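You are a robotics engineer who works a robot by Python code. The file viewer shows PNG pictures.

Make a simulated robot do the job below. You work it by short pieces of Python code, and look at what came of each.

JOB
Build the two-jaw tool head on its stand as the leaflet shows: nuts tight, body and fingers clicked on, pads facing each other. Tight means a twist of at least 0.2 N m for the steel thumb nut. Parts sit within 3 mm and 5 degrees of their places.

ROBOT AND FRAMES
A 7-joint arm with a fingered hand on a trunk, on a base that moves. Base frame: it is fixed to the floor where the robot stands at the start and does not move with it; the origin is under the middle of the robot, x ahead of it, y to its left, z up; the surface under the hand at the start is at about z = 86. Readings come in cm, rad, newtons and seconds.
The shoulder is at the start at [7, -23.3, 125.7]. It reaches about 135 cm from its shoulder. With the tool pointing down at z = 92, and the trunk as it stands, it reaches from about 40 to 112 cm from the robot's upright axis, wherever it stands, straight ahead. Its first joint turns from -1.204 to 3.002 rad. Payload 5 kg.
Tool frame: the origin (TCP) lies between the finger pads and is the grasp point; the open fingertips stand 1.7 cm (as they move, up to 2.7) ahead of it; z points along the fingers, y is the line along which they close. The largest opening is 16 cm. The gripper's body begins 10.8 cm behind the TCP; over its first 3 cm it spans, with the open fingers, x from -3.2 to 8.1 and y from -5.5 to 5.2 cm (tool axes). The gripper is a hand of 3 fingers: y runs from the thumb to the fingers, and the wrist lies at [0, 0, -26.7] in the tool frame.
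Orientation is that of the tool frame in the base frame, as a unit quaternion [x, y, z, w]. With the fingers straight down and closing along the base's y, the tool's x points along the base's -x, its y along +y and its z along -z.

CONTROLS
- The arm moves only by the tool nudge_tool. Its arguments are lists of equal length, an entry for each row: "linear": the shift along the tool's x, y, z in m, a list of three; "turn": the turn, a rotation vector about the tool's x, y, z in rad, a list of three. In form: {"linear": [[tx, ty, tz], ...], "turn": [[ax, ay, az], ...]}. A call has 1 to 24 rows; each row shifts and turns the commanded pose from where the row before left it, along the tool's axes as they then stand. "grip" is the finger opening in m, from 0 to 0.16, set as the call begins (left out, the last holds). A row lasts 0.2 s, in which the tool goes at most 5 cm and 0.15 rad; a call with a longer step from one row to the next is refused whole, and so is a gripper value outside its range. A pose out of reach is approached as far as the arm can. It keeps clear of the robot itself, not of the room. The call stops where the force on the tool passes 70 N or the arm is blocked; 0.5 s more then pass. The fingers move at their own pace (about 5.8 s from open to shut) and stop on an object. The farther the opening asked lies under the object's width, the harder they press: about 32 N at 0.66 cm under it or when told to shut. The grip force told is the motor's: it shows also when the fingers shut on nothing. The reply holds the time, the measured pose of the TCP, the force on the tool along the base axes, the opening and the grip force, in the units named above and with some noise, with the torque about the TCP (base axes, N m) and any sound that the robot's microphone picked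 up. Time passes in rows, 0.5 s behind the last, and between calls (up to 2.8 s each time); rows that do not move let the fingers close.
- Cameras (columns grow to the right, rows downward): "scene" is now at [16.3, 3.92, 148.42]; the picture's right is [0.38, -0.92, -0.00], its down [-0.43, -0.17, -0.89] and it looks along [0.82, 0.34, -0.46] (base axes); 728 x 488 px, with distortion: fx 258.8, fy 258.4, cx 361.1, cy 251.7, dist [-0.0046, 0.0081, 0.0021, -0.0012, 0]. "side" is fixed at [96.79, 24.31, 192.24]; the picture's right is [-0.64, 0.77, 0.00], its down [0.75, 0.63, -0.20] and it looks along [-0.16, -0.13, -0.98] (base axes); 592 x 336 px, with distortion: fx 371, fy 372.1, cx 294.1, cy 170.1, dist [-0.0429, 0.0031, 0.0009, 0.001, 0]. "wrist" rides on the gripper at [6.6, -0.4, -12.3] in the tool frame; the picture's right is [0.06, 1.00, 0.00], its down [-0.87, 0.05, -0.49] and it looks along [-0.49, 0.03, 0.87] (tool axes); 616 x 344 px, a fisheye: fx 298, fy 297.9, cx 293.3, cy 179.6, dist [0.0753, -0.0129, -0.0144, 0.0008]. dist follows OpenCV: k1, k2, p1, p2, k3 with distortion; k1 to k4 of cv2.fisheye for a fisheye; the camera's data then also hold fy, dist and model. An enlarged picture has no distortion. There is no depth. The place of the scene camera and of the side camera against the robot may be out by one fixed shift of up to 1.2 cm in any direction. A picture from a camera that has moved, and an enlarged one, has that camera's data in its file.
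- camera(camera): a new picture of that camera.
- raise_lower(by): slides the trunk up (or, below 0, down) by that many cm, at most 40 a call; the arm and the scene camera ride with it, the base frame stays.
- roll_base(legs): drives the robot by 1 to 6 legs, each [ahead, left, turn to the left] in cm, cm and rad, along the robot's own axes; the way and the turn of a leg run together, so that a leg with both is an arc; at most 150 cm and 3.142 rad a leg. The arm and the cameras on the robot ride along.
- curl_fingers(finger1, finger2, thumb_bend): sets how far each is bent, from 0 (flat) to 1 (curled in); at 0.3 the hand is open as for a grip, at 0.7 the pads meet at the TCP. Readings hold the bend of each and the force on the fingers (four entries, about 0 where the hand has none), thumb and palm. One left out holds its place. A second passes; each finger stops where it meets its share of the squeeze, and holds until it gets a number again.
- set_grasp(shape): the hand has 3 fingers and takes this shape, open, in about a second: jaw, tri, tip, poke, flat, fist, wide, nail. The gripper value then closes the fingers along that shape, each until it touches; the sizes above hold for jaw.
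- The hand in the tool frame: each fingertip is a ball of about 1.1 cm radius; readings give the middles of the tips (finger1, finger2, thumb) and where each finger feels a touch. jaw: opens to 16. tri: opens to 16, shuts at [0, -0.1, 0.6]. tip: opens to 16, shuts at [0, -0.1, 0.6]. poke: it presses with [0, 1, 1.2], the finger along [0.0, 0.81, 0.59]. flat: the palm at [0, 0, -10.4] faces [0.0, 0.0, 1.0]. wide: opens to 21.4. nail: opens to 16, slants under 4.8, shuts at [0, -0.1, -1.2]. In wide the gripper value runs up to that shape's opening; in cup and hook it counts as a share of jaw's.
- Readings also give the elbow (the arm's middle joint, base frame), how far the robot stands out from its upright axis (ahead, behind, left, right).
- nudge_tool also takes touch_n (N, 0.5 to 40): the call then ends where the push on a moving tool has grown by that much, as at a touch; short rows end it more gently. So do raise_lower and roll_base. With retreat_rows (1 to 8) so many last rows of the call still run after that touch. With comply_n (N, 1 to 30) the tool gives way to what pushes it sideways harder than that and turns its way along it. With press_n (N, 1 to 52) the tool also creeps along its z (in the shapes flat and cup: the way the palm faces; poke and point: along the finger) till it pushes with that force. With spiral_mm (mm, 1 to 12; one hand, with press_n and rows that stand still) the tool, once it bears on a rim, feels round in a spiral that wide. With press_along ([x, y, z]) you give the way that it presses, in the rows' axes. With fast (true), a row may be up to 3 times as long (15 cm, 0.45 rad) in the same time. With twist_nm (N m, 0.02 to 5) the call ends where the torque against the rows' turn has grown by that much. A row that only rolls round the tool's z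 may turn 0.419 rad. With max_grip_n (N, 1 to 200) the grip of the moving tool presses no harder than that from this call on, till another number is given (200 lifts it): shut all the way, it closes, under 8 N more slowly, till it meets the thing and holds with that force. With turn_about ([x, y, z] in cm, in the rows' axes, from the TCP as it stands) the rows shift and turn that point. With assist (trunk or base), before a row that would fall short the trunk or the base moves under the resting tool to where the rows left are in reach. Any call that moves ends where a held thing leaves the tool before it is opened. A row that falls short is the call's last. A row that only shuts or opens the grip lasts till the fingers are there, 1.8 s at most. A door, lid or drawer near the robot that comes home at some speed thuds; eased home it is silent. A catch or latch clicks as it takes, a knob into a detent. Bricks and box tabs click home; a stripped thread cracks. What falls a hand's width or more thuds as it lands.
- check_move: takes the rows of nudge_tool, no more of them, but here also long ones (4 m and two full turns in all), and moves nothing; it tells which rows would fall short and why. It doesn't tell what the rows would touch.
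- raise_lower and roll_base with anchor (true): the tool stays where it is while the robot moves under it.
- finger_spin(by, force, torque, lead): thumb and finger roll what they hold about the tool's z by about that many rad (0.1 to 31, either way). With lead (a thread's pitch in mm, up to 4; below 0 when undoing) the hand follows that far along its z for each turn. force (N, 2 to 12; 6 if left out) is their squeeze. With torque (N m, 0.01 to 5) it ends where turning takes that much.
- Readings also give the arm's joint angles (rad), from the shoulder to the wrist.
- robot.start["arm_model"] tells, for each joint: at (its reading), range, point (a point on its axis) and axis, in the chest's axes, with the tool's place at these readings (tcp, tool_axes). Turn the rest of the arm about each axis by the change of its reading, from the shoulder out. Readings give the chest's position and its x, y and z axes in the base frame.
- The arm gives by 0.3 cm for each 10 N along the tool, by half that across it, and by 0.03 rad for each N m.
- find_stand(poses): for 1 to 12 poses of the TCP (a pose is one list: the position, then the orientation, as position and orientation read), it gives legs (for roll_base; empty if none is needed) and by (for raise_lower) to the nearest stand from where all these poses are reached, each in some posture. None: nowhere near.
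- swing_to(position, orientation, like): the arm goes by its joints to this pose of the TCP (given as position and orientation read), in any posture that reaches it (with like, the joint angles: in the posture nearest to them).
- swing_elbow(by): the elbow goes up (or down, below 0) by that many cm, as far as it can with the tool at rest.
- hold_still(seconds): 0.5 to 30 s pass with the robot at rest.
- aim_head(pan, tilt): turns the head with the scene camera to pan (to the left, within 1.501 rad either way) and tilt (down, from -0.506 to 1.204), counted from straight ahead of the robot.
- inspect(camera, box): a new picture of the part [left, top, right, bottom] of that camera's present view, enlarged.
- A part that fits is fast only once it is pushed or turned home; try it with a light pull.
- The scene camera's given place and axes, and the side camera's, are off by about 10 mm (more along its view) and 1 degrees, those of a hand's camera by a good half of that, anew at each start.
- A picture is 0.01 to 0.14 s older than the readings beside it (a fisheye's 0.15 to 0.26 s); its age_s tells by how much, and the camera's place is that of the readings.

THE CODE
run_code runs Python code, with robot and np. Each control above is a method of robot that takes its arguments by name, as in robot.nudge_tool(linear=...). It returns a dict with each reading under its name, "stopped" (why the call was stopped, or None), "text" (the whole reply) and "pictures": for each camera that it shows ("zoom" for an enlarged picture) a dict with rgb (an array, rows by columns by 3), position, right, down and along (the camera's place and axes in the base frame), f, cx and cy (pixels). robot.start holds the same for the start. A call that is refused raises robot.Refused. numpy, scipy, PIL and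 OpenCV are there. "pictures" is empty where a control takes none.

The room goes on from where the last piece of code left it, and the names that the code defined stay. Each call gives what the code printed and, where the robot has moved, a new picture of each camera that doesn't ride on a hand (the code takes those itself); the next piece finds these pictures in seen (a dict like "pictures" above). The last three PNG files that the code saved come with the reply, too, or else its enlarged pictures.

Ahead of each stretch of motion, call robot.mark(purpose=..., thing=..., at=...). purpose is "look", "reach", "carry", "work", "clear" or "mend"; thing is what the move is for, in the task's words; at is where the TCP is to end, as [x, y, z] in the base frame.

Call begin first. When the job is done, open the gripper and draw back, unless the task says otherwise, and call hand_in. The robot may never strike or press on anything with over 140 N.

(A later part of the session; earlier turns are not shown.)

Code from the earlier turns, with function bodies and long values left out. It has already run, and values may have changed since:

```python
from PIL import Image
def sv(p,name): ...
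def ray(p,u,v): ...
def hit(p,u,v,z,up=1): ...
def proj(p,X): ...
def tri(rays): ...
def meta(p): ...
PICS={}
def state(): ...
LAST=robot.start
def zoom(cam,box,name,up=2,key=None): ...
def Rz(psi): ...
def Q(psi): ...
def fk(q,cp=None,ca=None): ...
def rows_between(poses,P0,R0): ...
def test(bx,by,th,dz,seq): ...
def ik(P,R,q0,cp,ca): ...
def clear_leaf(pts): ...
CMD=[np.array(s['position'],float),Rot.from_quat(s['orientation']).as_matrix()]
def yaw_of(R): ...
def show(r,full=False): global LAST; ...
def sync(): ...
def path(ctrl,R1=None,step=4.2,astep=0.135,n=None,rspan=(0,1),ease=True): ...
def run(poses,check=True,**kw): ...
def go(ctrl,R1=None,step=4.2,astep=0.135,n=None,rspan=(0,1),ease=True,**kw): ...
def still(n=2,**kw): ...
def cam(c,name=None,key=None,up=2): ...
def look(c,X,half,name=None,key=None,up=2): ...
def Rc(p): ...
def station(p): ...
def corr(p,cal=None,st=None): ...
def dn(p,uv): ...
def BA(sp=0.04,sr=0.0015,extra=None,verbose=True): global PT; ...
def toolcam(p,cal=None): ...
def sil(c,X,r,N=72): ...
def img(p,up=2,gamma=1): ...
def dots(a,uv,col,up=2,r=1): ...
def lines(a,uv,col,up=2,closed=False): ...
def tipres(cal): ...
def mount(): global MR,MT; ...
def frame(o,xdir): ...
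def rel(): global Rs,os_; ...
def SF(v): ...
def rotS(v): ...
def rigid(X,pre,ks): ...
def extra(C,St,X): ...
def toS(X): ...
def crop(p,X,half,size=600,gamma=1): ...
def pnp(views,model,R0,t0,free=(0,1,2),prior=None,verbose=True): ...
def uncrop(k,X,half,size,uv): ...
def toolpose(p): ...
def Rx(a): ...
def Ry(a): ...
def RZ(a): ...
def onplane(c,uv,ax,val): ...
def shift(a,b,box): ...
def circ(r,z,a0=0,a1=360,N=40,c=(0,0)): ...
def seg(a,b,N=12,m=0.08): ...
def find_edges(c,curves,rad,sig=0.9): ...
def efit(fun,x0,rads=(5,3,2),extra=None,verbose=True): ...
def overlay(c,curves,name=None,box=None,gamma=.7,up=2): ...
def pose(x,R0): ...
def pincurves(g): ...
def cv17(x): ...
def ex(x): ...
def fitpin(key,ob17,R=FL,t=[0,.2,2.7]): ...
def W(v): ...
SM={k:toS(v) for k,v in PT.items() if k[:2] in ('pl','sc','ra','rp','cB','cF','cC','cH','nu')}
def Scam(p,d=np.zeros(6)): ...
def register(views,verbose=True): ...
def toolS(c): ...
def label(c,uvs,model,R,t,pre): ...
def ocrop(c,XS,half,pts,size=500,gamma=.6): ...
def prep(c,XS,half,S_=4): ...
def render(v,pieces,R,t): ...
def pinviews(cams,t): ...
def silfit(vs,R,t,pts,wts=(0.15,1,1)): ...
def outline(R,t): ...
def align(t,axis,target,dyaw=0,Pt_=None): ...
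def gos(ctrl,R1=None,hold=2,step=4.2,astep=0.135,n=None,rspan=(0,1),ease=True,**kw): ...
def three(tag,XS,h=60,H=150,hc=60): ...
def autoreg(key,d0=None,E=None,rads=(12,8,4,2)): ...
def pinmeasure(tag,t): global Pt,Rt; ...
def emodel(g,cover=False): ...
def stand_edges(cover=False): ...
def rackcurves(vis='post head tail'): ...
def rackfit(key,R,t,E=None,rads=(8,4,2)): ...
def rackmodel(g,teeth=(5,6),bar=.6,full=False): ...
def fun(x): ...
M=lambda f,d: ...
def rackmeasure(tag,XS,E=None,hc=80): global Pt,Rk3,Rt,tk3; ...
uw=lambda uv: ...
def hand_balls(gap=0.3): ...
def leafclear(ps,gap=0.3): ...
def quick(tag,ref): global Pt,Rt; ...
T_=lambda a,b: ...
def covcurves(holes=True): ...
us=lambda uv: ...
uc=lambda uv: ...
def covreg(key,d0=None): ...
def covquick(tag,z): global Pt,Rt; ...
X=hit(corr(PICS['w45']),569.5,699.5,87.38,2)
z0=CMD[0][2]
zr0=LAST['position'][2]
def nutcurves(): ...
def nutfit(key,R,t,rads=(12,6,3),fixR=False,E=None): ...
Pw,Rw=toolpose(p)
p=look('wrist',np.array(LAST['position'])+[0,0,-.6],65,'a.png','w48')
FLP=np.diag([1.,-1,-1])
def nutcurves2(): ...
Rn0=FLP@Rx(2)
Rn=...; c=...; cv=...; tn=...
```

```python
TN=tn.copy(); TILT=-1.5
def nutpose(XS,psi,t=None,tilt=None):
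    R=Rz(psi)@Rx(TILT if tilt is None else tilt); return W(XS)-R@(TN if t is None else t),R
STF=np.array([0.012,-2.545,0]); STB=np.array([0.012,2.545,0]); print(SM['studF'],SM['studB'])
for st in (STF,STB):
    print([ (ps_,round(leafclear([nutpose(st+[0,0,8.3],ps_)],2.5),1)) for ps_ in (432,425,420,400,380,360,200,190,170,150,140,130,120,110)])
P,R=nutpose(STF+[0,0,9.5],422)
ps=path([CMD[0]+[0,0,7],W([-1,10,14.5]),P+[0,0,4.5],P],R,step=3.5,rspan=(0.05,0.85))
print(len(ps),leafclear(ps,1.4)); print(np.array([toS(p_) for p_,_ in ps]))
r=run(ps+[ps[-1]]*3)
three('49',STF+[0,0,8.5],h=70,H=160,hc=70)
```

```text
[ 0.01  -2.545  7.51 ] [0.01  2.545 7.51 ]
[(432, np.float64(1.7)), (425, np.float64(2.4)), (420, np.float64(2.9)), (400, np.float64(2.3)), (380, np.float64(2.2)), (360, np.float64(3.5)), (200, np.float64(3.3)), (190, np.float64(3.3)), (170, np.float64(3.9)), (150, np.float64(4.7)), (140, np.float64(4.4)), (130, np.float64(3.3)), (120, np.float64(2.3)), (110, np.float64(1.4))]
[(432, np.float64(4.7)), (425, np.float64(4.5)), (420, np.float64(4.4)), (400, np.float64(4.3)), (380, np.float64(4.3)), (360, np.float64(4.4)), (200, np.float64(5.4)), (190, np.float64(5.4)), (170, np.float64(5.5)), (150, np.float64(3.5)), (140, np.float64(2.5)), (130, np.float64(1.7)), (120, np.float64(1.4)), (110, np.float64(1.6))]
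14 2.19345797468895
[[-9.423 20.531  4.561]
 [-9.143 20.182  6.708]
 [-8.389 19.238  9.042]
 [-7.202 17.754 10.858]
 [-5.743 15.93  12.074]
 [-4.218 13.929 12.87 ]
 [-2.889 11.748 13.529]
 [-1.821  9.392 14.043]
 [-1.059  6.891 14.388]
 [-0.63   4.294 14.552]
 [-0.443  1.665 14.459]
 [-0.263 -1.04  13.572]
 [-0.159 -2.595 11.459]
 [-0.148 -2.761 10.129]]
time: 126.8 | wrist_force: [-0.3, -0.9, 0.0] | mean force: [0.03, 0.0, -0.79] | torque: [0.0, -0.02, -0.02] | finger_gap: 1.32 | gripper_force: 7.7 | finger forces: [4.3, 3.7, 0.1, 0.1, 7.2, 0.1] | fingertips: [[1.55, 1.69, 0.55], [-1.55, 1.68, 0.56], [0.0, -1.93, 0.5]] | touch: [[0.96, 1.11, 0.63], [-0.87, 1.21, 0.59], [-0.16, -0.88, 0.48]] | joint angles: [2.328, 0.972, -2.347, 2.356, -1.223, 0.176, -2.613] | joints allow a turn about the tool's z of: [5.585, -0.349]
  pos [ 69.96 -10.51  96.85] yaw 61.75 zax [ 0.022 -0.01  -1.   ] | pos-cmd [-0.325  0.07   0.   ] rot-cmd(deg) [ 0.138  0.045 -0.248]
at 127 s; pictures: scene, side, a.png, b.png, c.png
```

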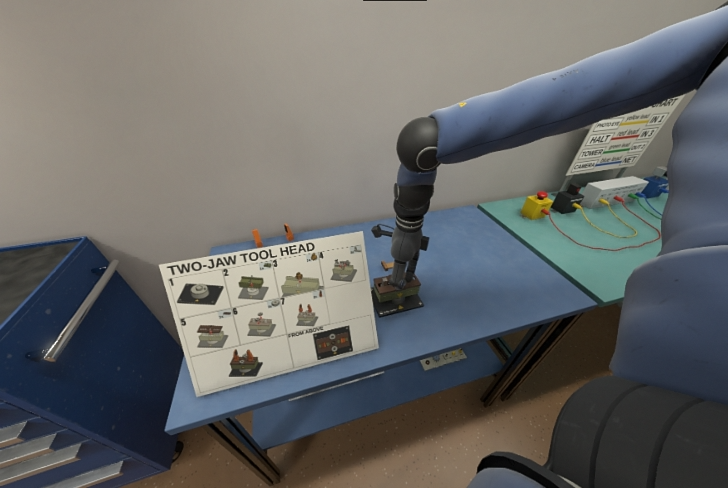

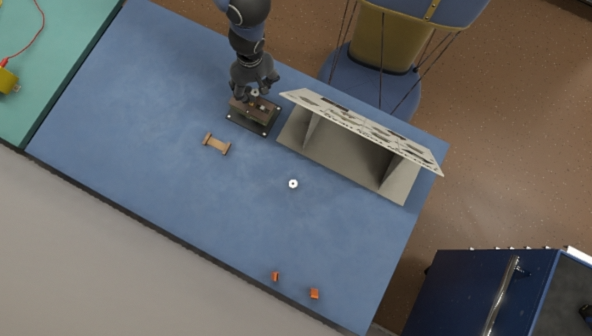

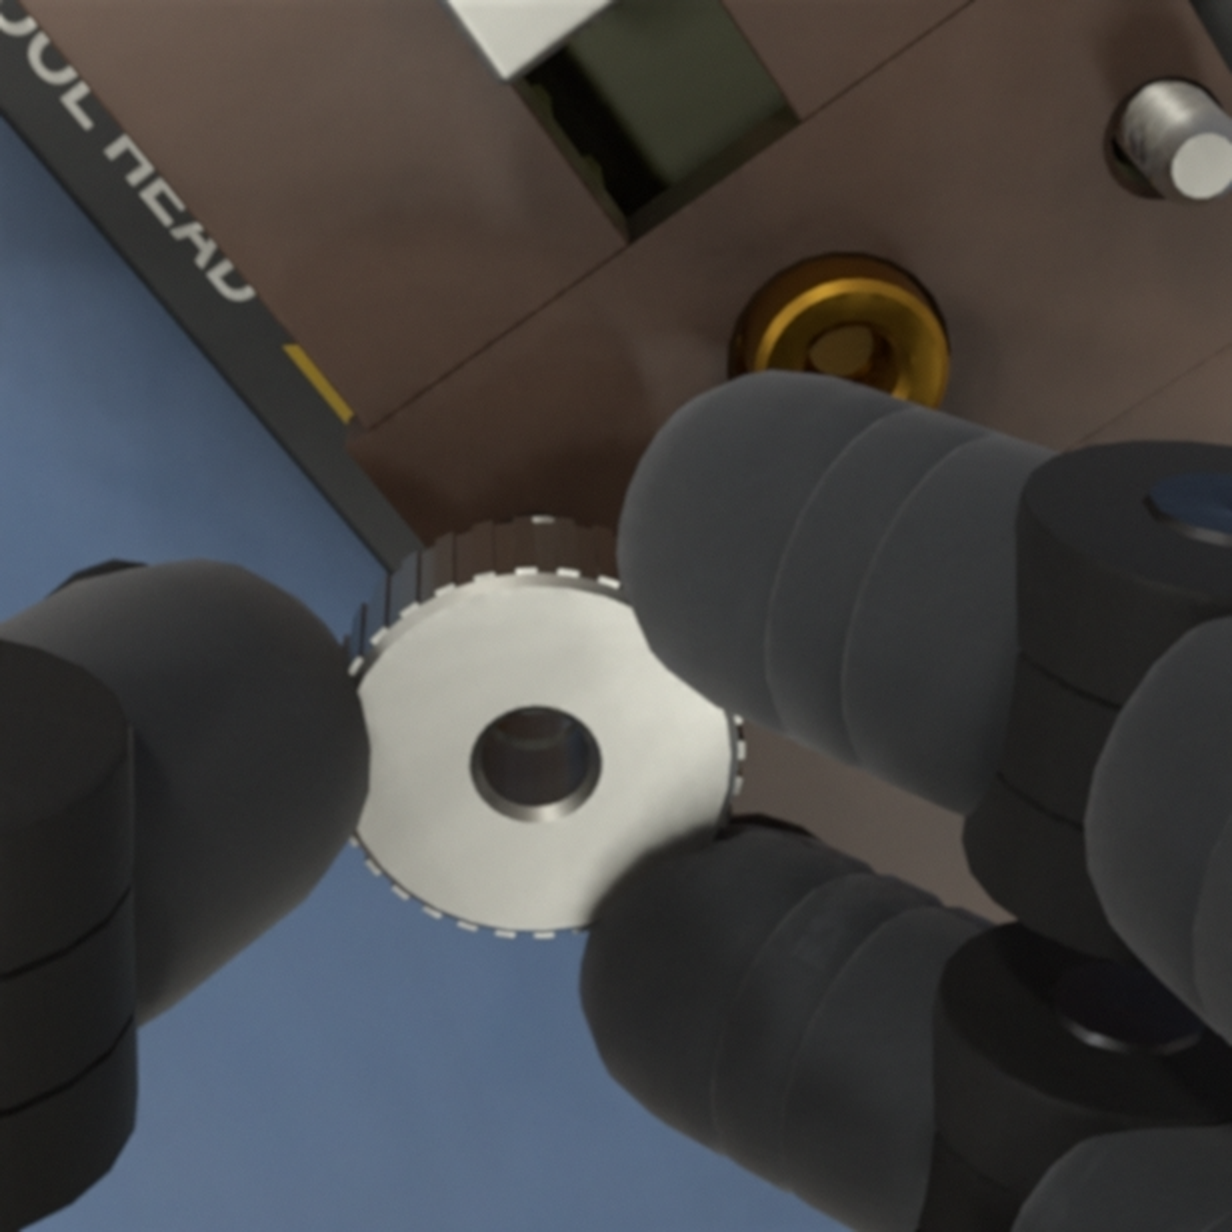

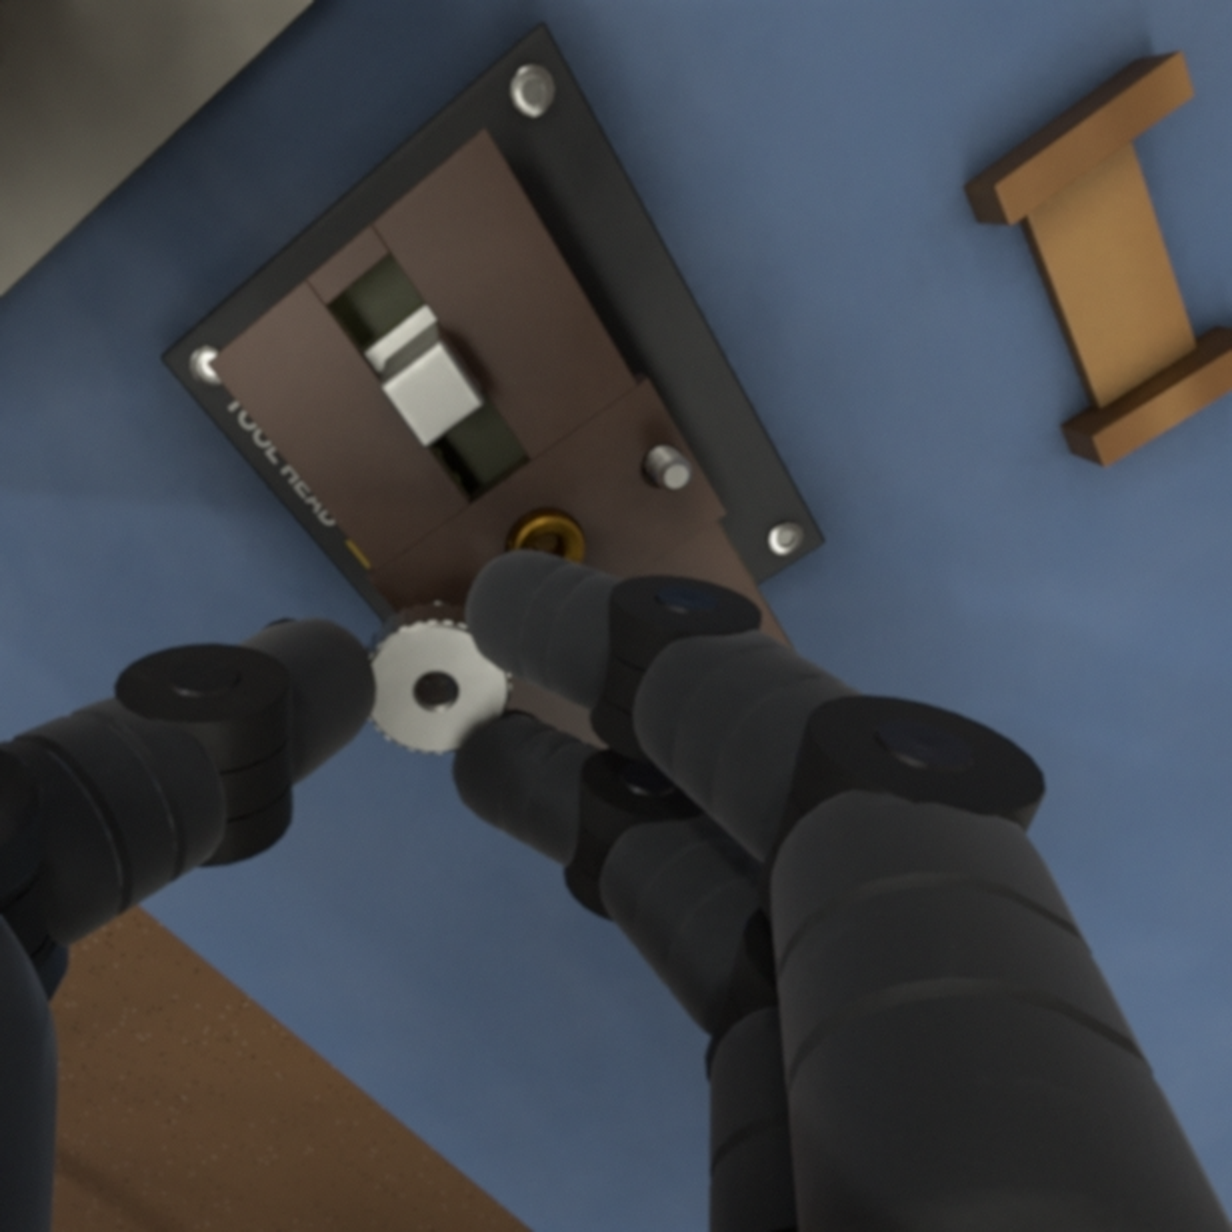

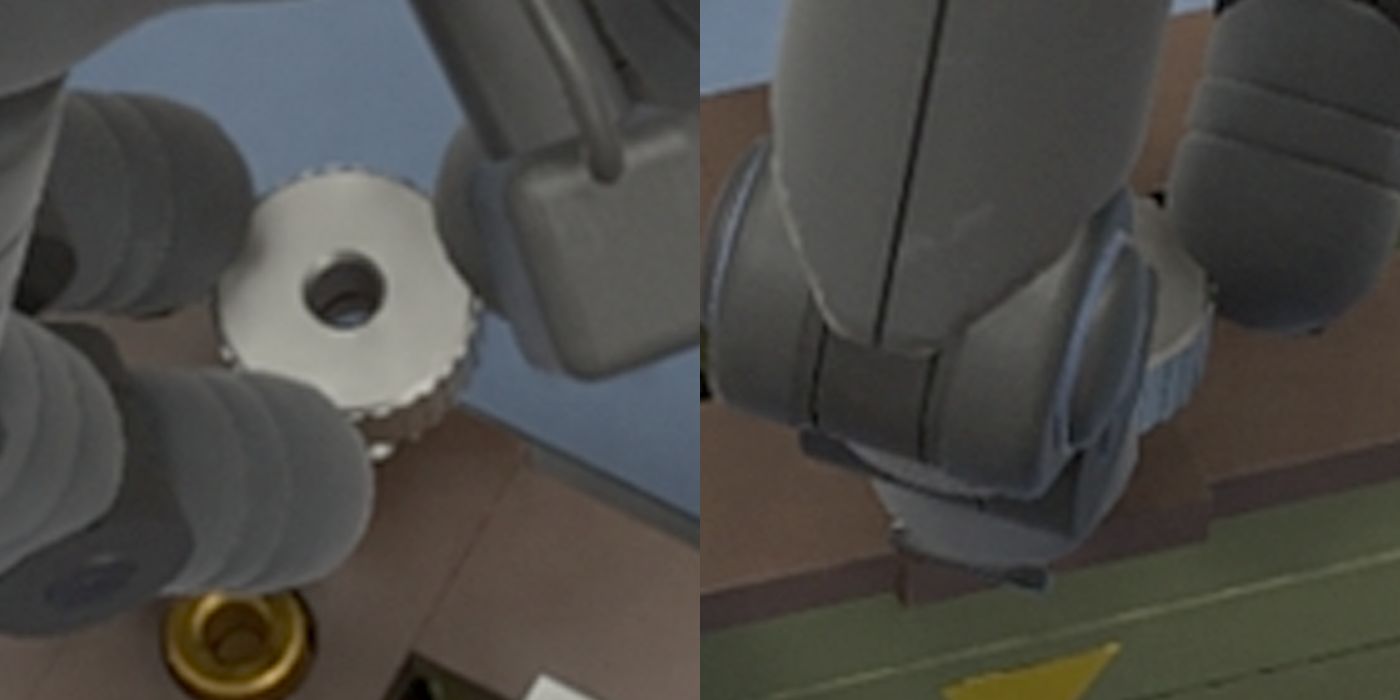

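```python
print({k:v for k,v in SM.items() if k[:2] in ('pl','sc')})
d=register({'w49b':dict(pl2=(162,356),pl3=(544,23),pl4=(825,541),studB=(676,476)),'w49':dict(studB=(1201,165))})
cS=Scam(PICS['w49'],d); Pt,Rt=toolS(cS)
Rn,tn,c,cv=nutfit('w49',Rn0,TN,rads=(4,3,2),E=nutcurves2())
top=Pt+Rt@tn; ax=Rt@Rn[:,2]; print('top',top,'axis',ax,'bottom',top-1.35*ax, 'TN top',Pt+Rt@TN)
overlay(cS,[circ(0.29,6.6,N=30,c=STF[:2]),circ(0.29,6.6,N=30,c=STB[:2]),circ(0.22,7.51,N=30,c=STB[:2]),circ(0.6,6.95,N=40,c=(0.012,0))]+[X@Rt.T+Pt for X in cv],'a.png')
print('side cam: nut',onplane(Scam(PICS['s49']),uncrop('s49',W(STF+[0,0,8.5]),70,700,(345,291)),2,top[2]),'hub',onplane(Scam(PICS['s49']),uncrop('s49',W(STF+[0,0,8.5]),70,700,(234,636)),2,6.95))
```

```text
{'pl1': array([ 6.922, -5.43 ,  0.002]), 'pl2': array([-6.947, -5.44 ,  0.001]), 'pl3': array([-6.929,  5.433, -0.007]), 'pl4': array([6.925, 5.424, 0.004]), 'sc1': array([ 6.091, -4.587,  0.246]), 'sc2': array([-6.072, -4.586,  0.246]), 'sc3': array([-6.077,  4.592,  0.25 ]), 'sc4': array([6.088, 4.592, 0.248])}
   reg ['w49b', 'w49'] [-0.124  0.104  0.094] [-0.097  0.027  0.061] rms 0.23
   efit med 0.16 inl 93/94
w49 nut top [0.003 0.255 0.662] axis [ 0.004  0.022 -1.   ]
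top [-0.009 -2.674  9.59 ] axis [-0.002  0.003  1.   ] bottom [-0.006 -2.678  8.24 ] TN top [-0.021 -2.669  9.615]
side cam: nut [ 0.012 -2.674  9.59 ] hub [0.04  0.038 6.95 ]
at 127 s; pictures: a.png
```

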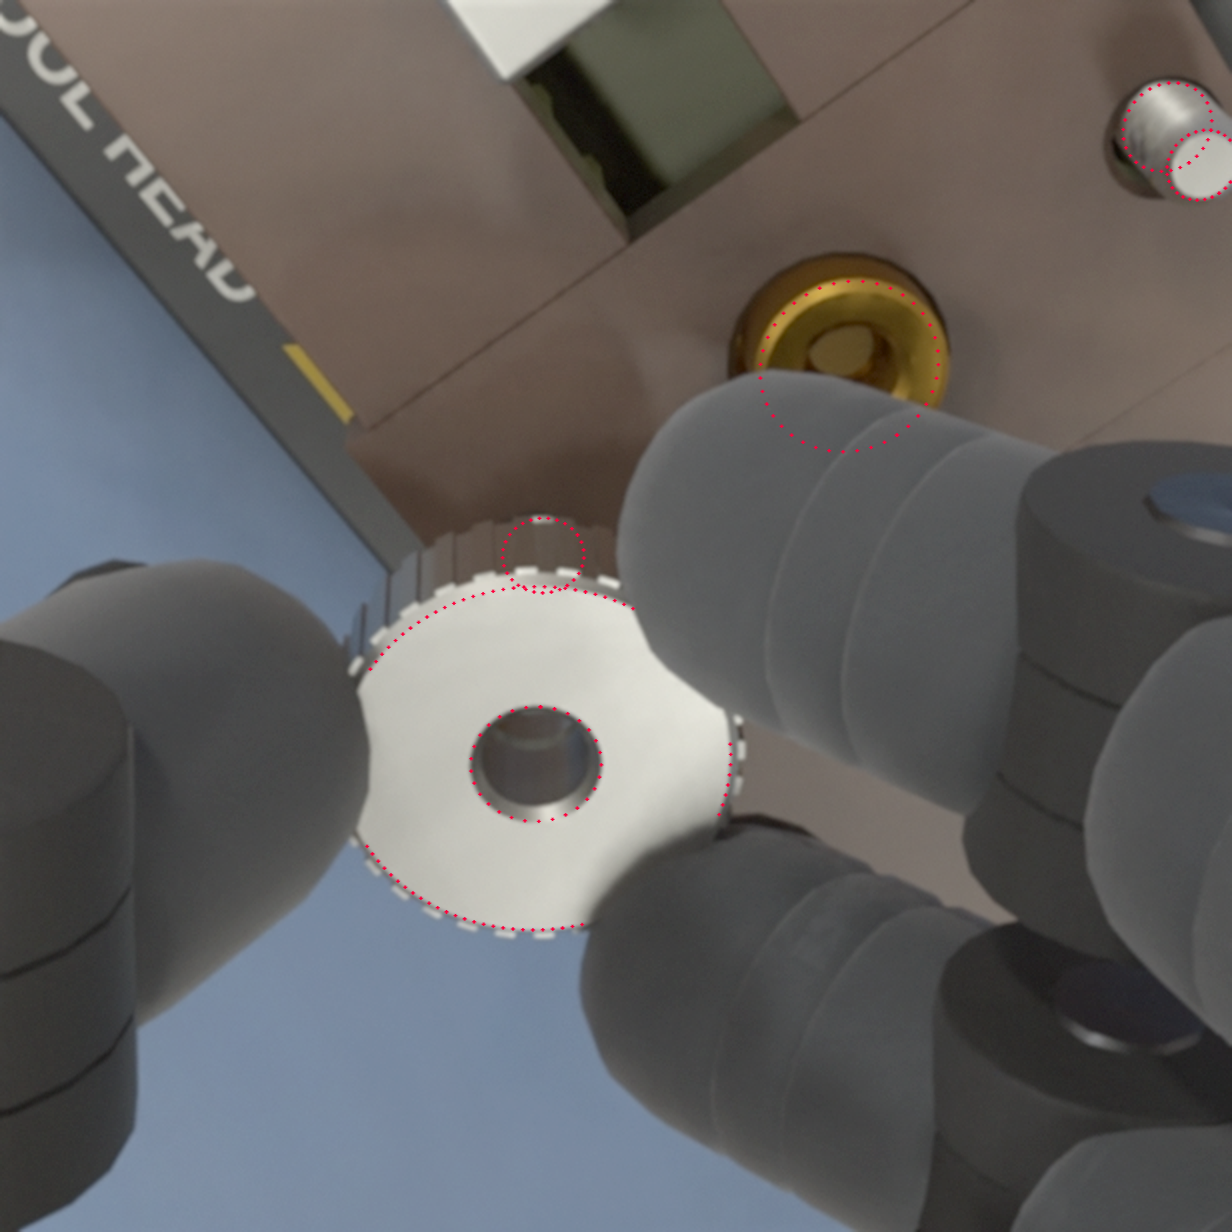

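```python
def plate_edges(which):
    A={'F':('pl1','pl2'),'L':('pl2','pl3'),'B':('pl3','pl4'),'R':('pl4','pl1')}
    return [seg(SM[A[w][0]]+a*(SM[A[w][1]]-SM[A[w][0]]),SM[A[w][0]]+b*(SM[A[w][1]]-SM[A[w][0]]),int(10+30*(b-a)),0.04) for w,a,b in which]
E422=plate_edges([('L',0,1),('B',0,1),('F',0.35,1),('R',0,0.15)])+[circ(0.22,7.51,N=24,c=STB[:2])]
P=CMD[0]+SF([0.0,0.14,-0.53])
r=gos([P],None,hold=3,step=0.3,ease=False)
three('50',STF+[0,0,8.5],h=70,H=160,hc=70)
def nutS(tag,E,d0):
    global Pt,Rt,cS,tn,Rn
    d=autoreg('w%sb'%tag,d0,E,rads=(6,3,2)); cS=Scam(PICS['w'+tag],d); Pt,Rt=toolS(cS)
    Rn,tn,c,cv=nutfit('w'+tag,Rn0,tn,rads=(4,3,2),E=nutcurves2())
    top=Pt+Rt@tn; ax=Rt@Rn[:,2]; print('d',d[:3],'Pt',Pt,'top',top,'axis',ax,'bottom',top-1.35*ax,'TN top',Pt+Rt@TN)
    overlay(Scam(PICS['w%sb'%tag],d),E,'b.png'); return d,top
d49,_=nutS('49',E422,d)
d,top=nutS('50',E422,d)
```

```text
time: 127.9 | wrist_force: [-0.7, -0.2, -0.4] | mean force: [0.34, -0.12, -0.31] | torque: [-0.02, 0.05, 0.02] | finger_gap: 1.27 | gripper_force: 8.2 | finger forces: [4.7, 3.0, 0.1, 0.0, 7.0, 0.0] | fingertips: [[1.44, 1.79, 0.72], [-1.5, 1.82, 0.66], [0.0, -1.93, 0.5]] | touch: [[1.02, 1.15, 0.6], [-0.96, 1.23, 0.75], [-0.1, -0.91, 0.46]] | joint angles: [2.318, 0.97, -2.347, 2.351, -1.218, 0.168, -2.615] | joints allow a turn about the tool's z of: [5.585, -0.349]
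  pos [ 70.19 -10.54  96.36] yaw 61.75 zax [ 0.022 -0.01  -1.   ] | pos-cmd [-0.232  0.012  0.04 ] rot-cmd(deg) [ 0.138  0.045 -0.248]
   efit med 0.16 inl 93/94
w49 nut top [0.003 0.255 0.662] axis [ 0.004  0.022 -1.   ]
d [-0.021  0.12  -0.161] Pt [-0.097 -2.878  9.986] top [ 0.074 -2.671  9.33 ] axis [-0.001  0.003  1.   ] bottom [ 0.076 -2.675  7.98 ] TN top [ 0.062 -2.666  9.356]
   efit med 0.12 inl 92/94
w50 nut top [0.003 0.261 0.672] axis [-0.007  0.033 -0.999]
d [ 0.022  0.15  -0.153] Pt [-0.143 -2.699  9.502] top [ 0.032 -2.488  8.835] axis [0.015 0.004 1.   ] bottom [ 0.012 -2.493  7.486] TN top [ 0.016 -2.487  8.871]
at 128 s; pictures: scene, side, a.png, c.png, b.png
```

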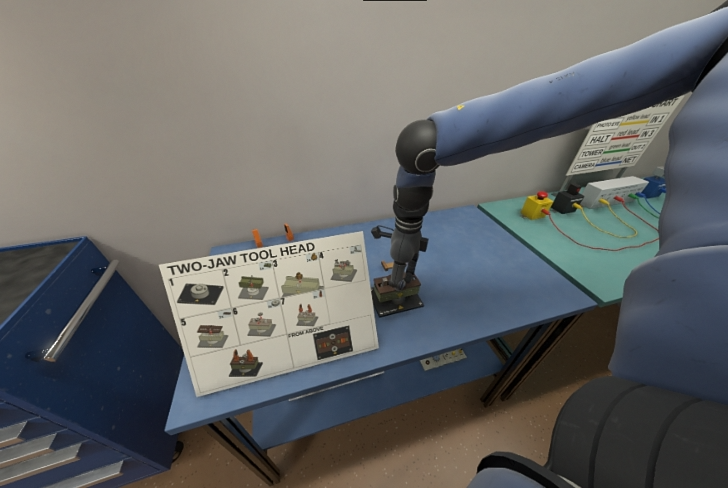

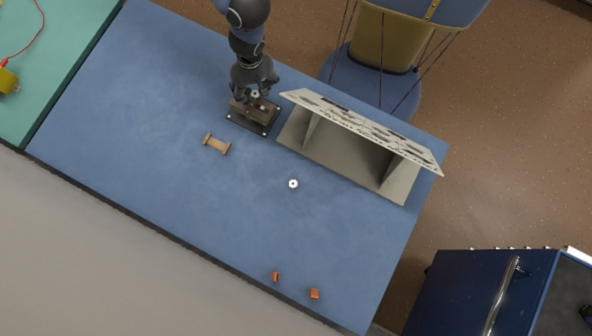

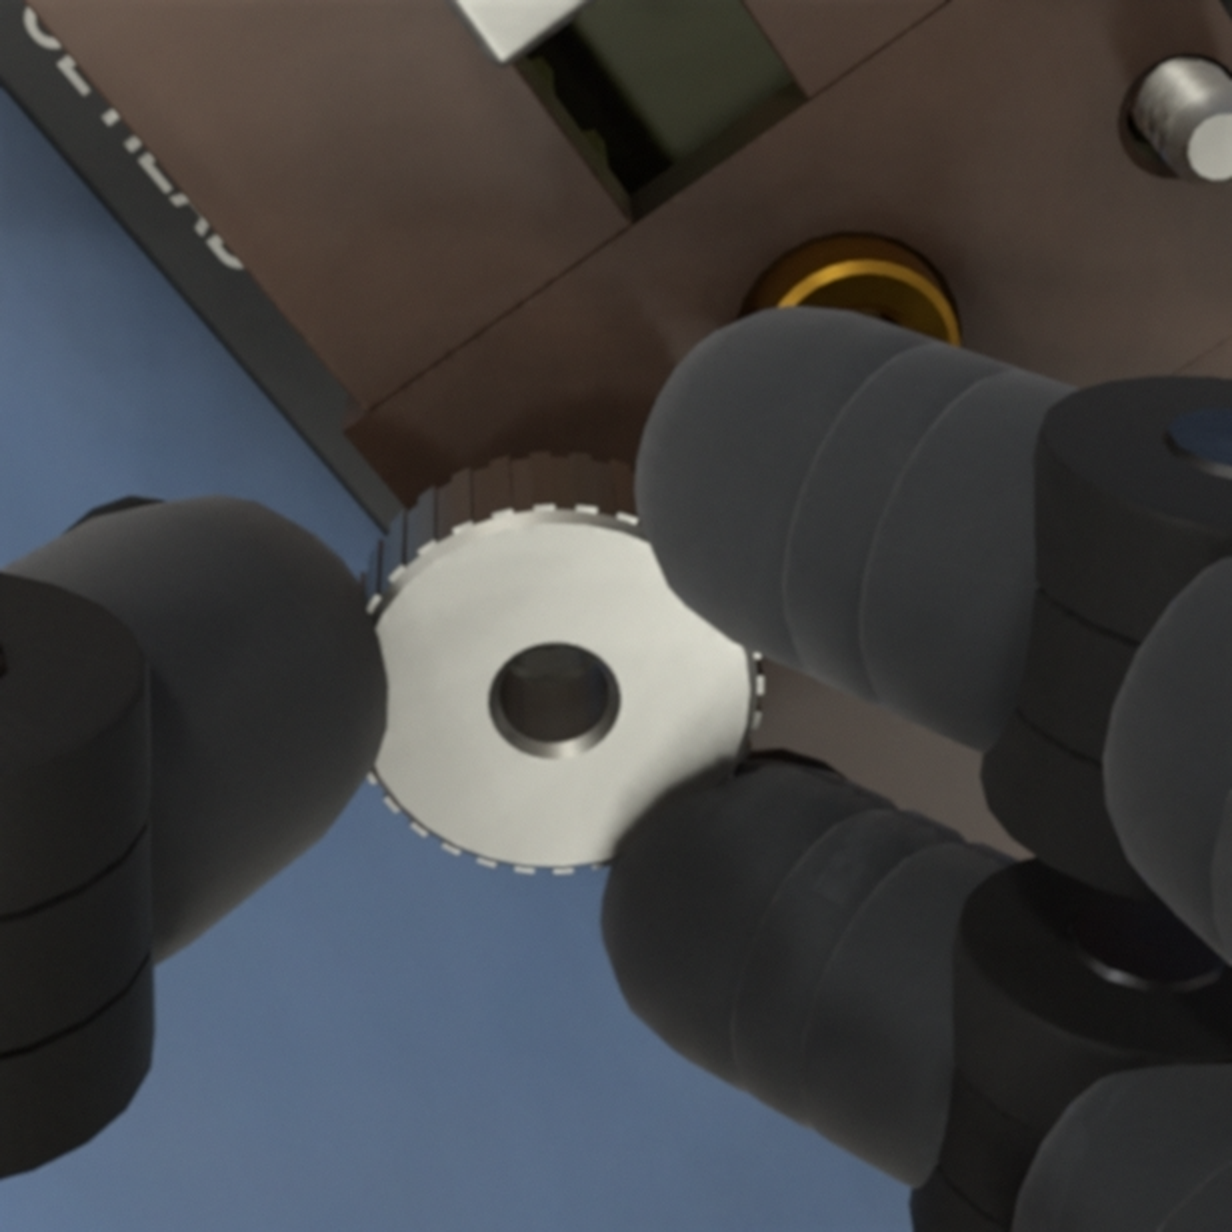

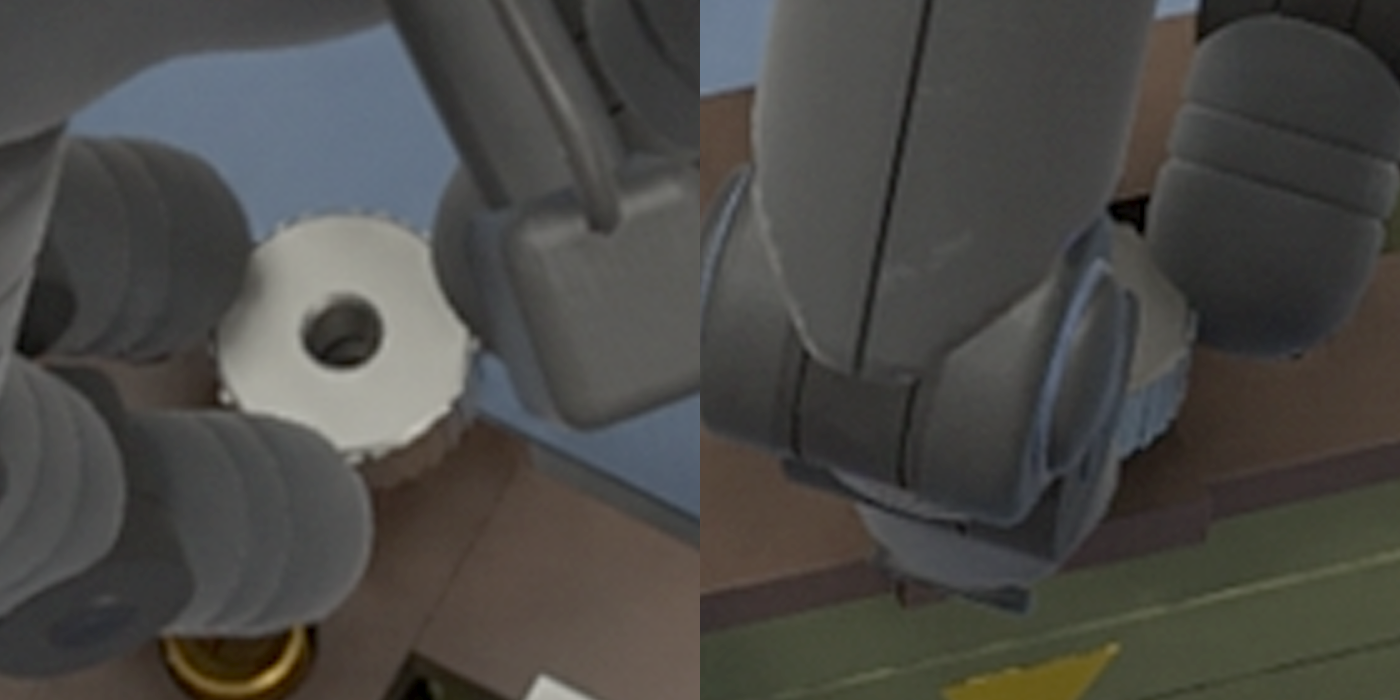

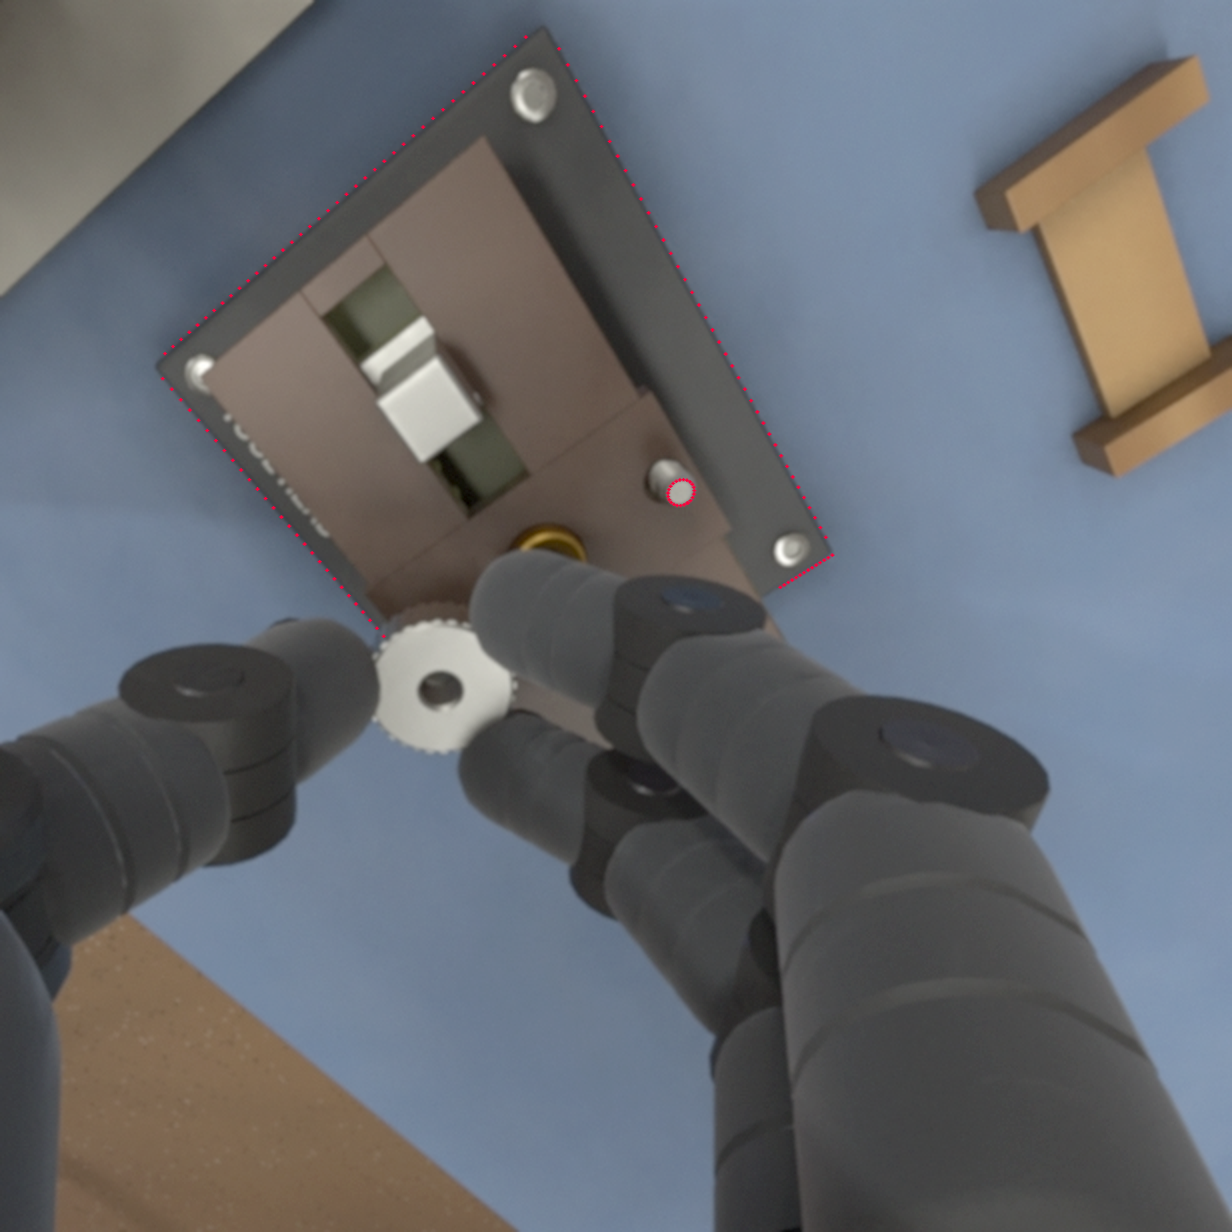

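```python
d=register({'w50b':dict(pl2=(157,367),pl3=(545,27),pl4=(833,554),studB=(680.5,492.5),sc3=(534,97),sc4=(792,551))})
cS=Scam(PICS['w50'],d); Pt,Rt=toolS(cS); top=Pt+Rt@tn; print(top,Pt+Rt@TN)
print('side cam: nut',onplane(Scam(PICS['s50']),uncrop('s50',W(STF+[0,0,8.5]),70,700,(343,332)),2,top[2]))
```

```text
reg ['w50b'] [-0.08   0.091  0.056] [-0.02   0.079 -0.062] rms 0.32
[-0.06  -2.503  9.035] [-0.077 -2.503  9.071]
side cam: nut [-0.006 -2.49   9.035]
at 128 s; pictures: none, as the robot has not moved
```

```python
z0=CMD[0][2]; zr0=LAST['position'][2]
P=CMD[0]+SF([0.02,-0.03,0])
r=run([(P+[0,0,-h],CMD[1]) for h in np.arange(0.08,0.85,0.08)],touch_n=2)
CMD[0][2]=z0+(LAST['position'][2]-zr0)
print('went',LAST['position'][2]-zr0)
three('51',STF+[0,0,8.5],h=70,H=160,hc=70)
d,top=nutS('51',E422,d)
```

```text
time: 129.6 | wrist_force: [-0.7, -0.7, 1.1] | torque: [0.02, -0.01, 0.02] | finger_gap: 1.27 | gripper_force: 8.1 | finger forces: [4.5, 3.4, 0.0, 0.0, 7.6, 0.0] | fingertips: [[1.44, 1.79, 0.72], [-1.5, 1.82, 0.66], [0.0, -1.93, 0.5]] | touch: [[0.92, 1.12, 0.71], [-0.96, 1.21, 0.66], [-0.02, -0.88, 0.51]] | joint angles: [2.311, 0.97, -2.347, 2.347, -1.218, 0.162, -2.618] | joints allow a turn about the tool's z of: [5.585, -0.349] | stopped in row 6: the force on the tool changed by as much as was asked; the commanded pose now lies on the row's line, as far along as the tool got
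  pos [ 70.23 -10.44  96.06] yaw 61.75 zax [ 0.021 -0.011 -1.   ] | pos-cmd [-0.167  0.137  0.54 ] rot-cmd(deg) [ 0.079  0.143 -0.249]
went -0.29999999999999716
   efit med 0.12 inl 91/94
w51 nut top [0.003 0.279 0.654] axis [ 0.018  0.066 -0.998]
d [-0.058  0.127 -0.143] Pt [-0.108 -2.581  9.256] top [ 0.078 -2.356  8.607] axis [0.017 0.046 0.999] bottom [ 0.056 -2.418  7.258] TN top [ 0.051 -2.369  8.625]
at 130 s; pictures: scene, side, a.png, c.png, b.png
```

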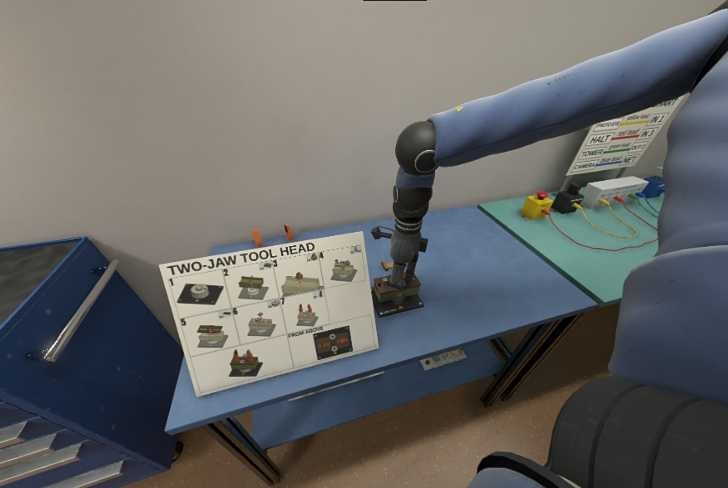

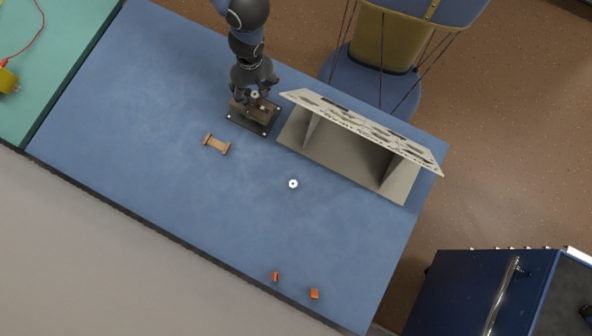

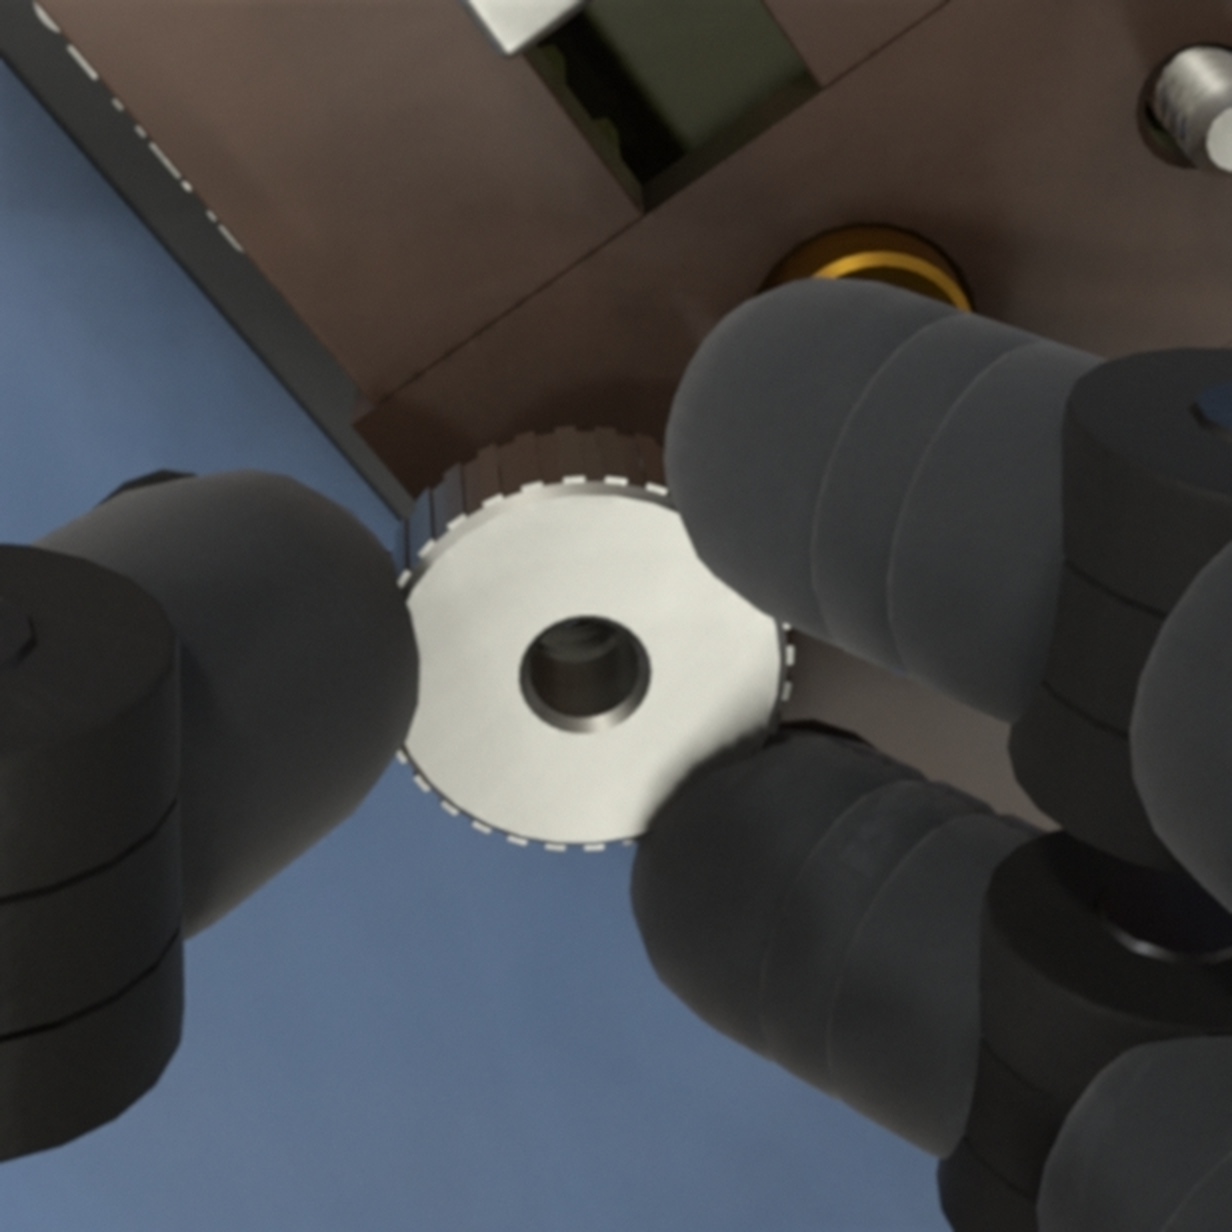

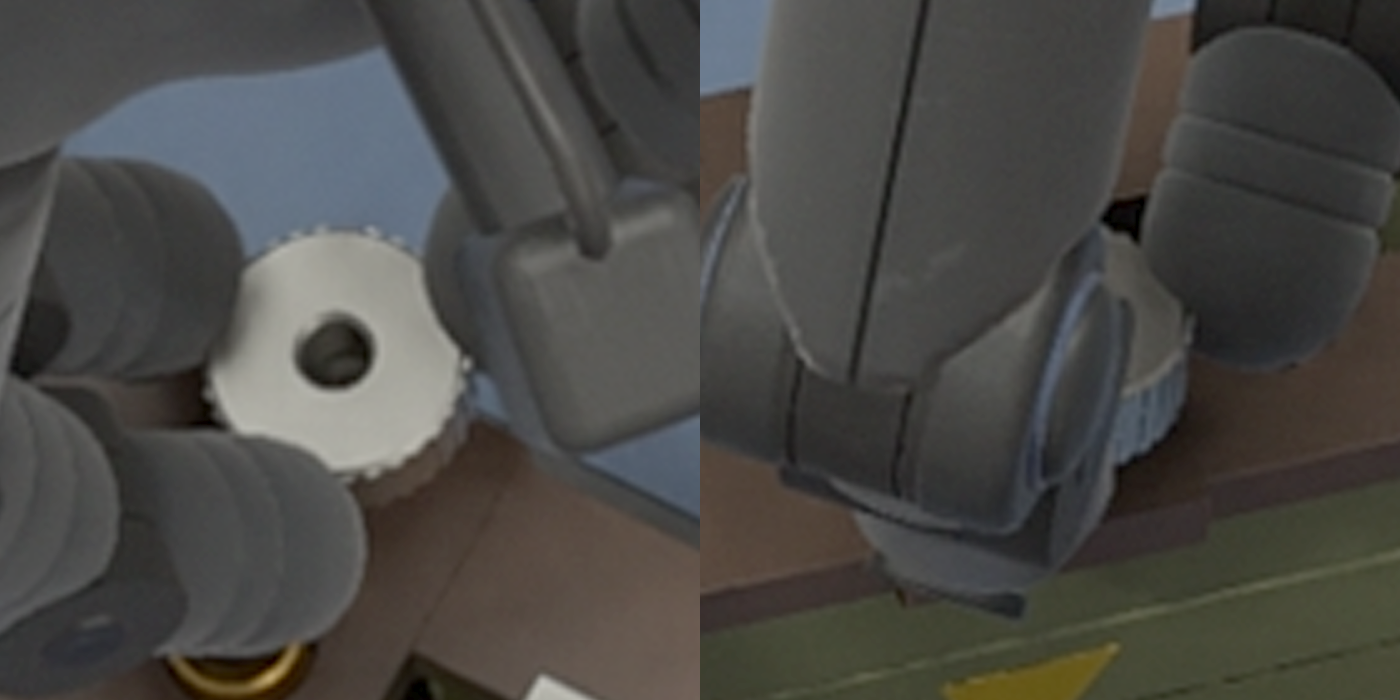

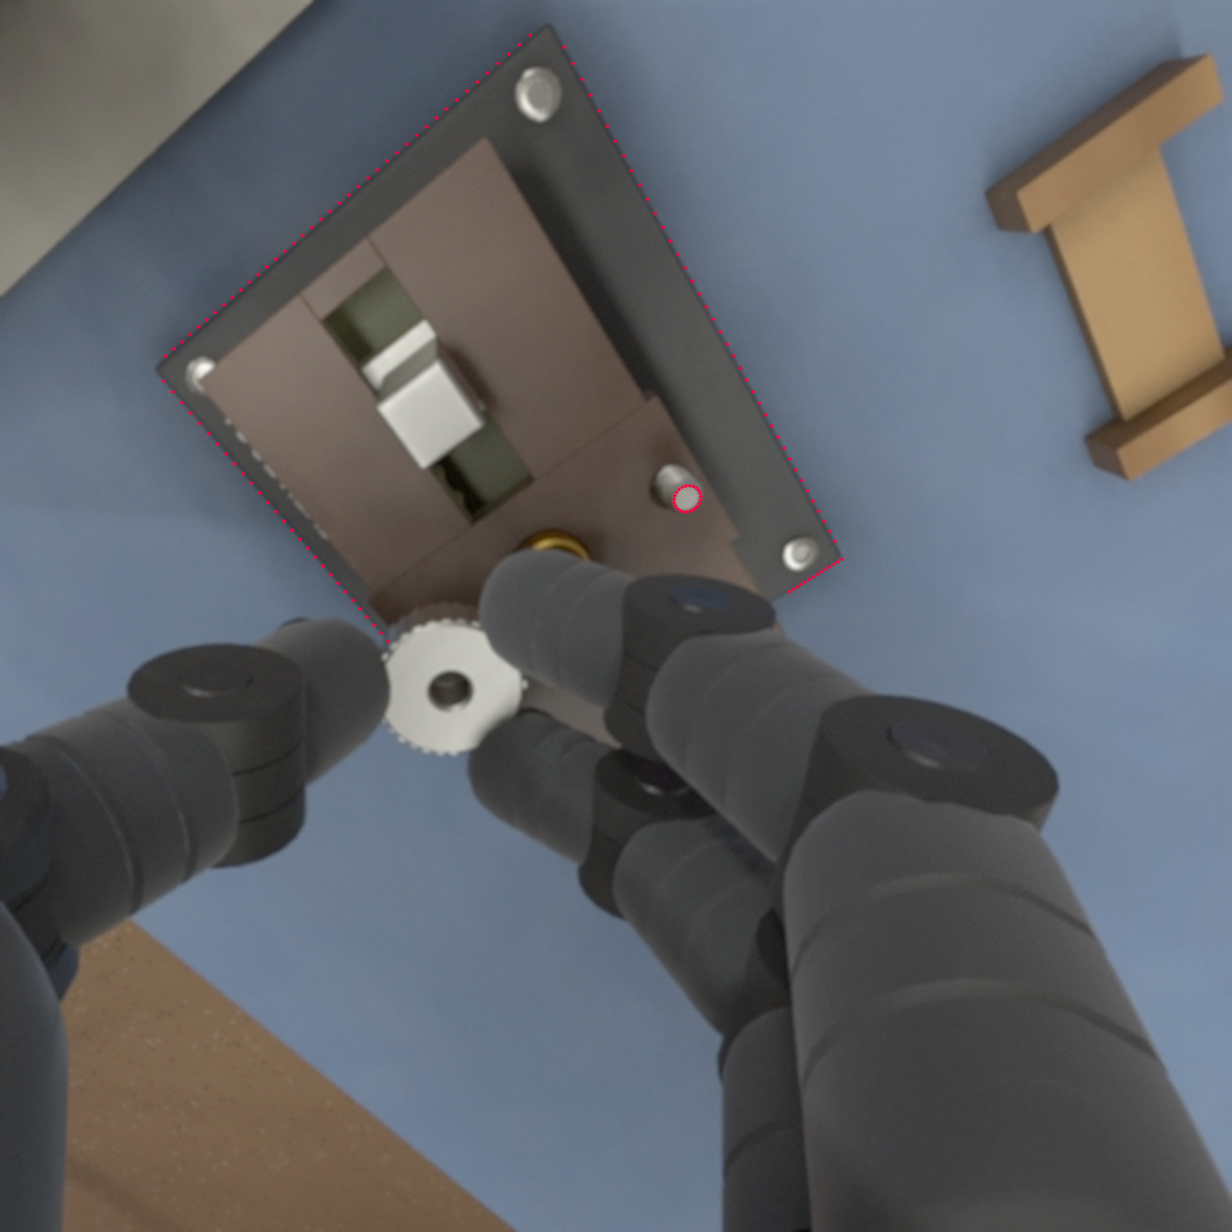

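```python
z0=CMD[0][2]; zr0=LAST['position'][2]
P=CMD[0].copy()
r=run([(P+SF([0,-h,0]),CMD[1]) for h in (0.04,0.08,0.12,0.16,0.16,0.16,0.16,0.16)],press_n=1.5)
print('went',LAST['position'][2]-zr0)
CMD[0][2]=z0+(LAST['position'][2]-zr0)
three('52',STF+[0,0,8.5],h=70,H=160,hc=70)
d,top=nutS('52',E422,d)
```

```text
time: 131.4 | wrist_force: [0.6, -1.1, -0.2] | mean force: [0.2, -0.37, -0.5] | torque: [-0.03, 0.0, -0.02] | finger_gap: 1.27 | gripper_force: 7.8 | finger forces: [4.9, 3.5, 0.1, 0.0, 7.2, 0.0] | fingertips: [[1.44, 1.79, 0.72], [-1.5, 1.82, 0.66], [0.0, -1.93, 0.5]] | touch: [[1.06, 1.13, 0.61], [-0.89, 1.19, 0.77], [-0.11, -0.92, 0.48]] | joint angles: [2.307, 0.972, -2.347, 2.353, -1.216, 0.157, -2.615] | joints allow a turn about the tool's z of: [5.585, -0.349]
  pos [ 70.08 -10.46  95.85] yaw 61.75 zax [ 0.022 -0.01  -1.   ] | pos-cmd [-0.161  0.15  -0.17 ] rot-cmd(deg) [ 0.138  0.045 -0.248]
went -0.21000000000000796
   efit med 0.18 inl 93/94
w52 nut top [0.001 0.286 0.684] axis [-0.009  0.049 -0.999]
d [ 0.097  0.123 -0.066] Pt [-0.108 -2.778  9.074] top [ 0.086 -2.548  8.396] axis [0.025 0.015 1.   ] bottom [ 0.052 -2.568  7.047] TN top [ 0.051 -2.566  8.443]
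at 131 s; pictures: scene, side, a.png, c.png, b.png
```

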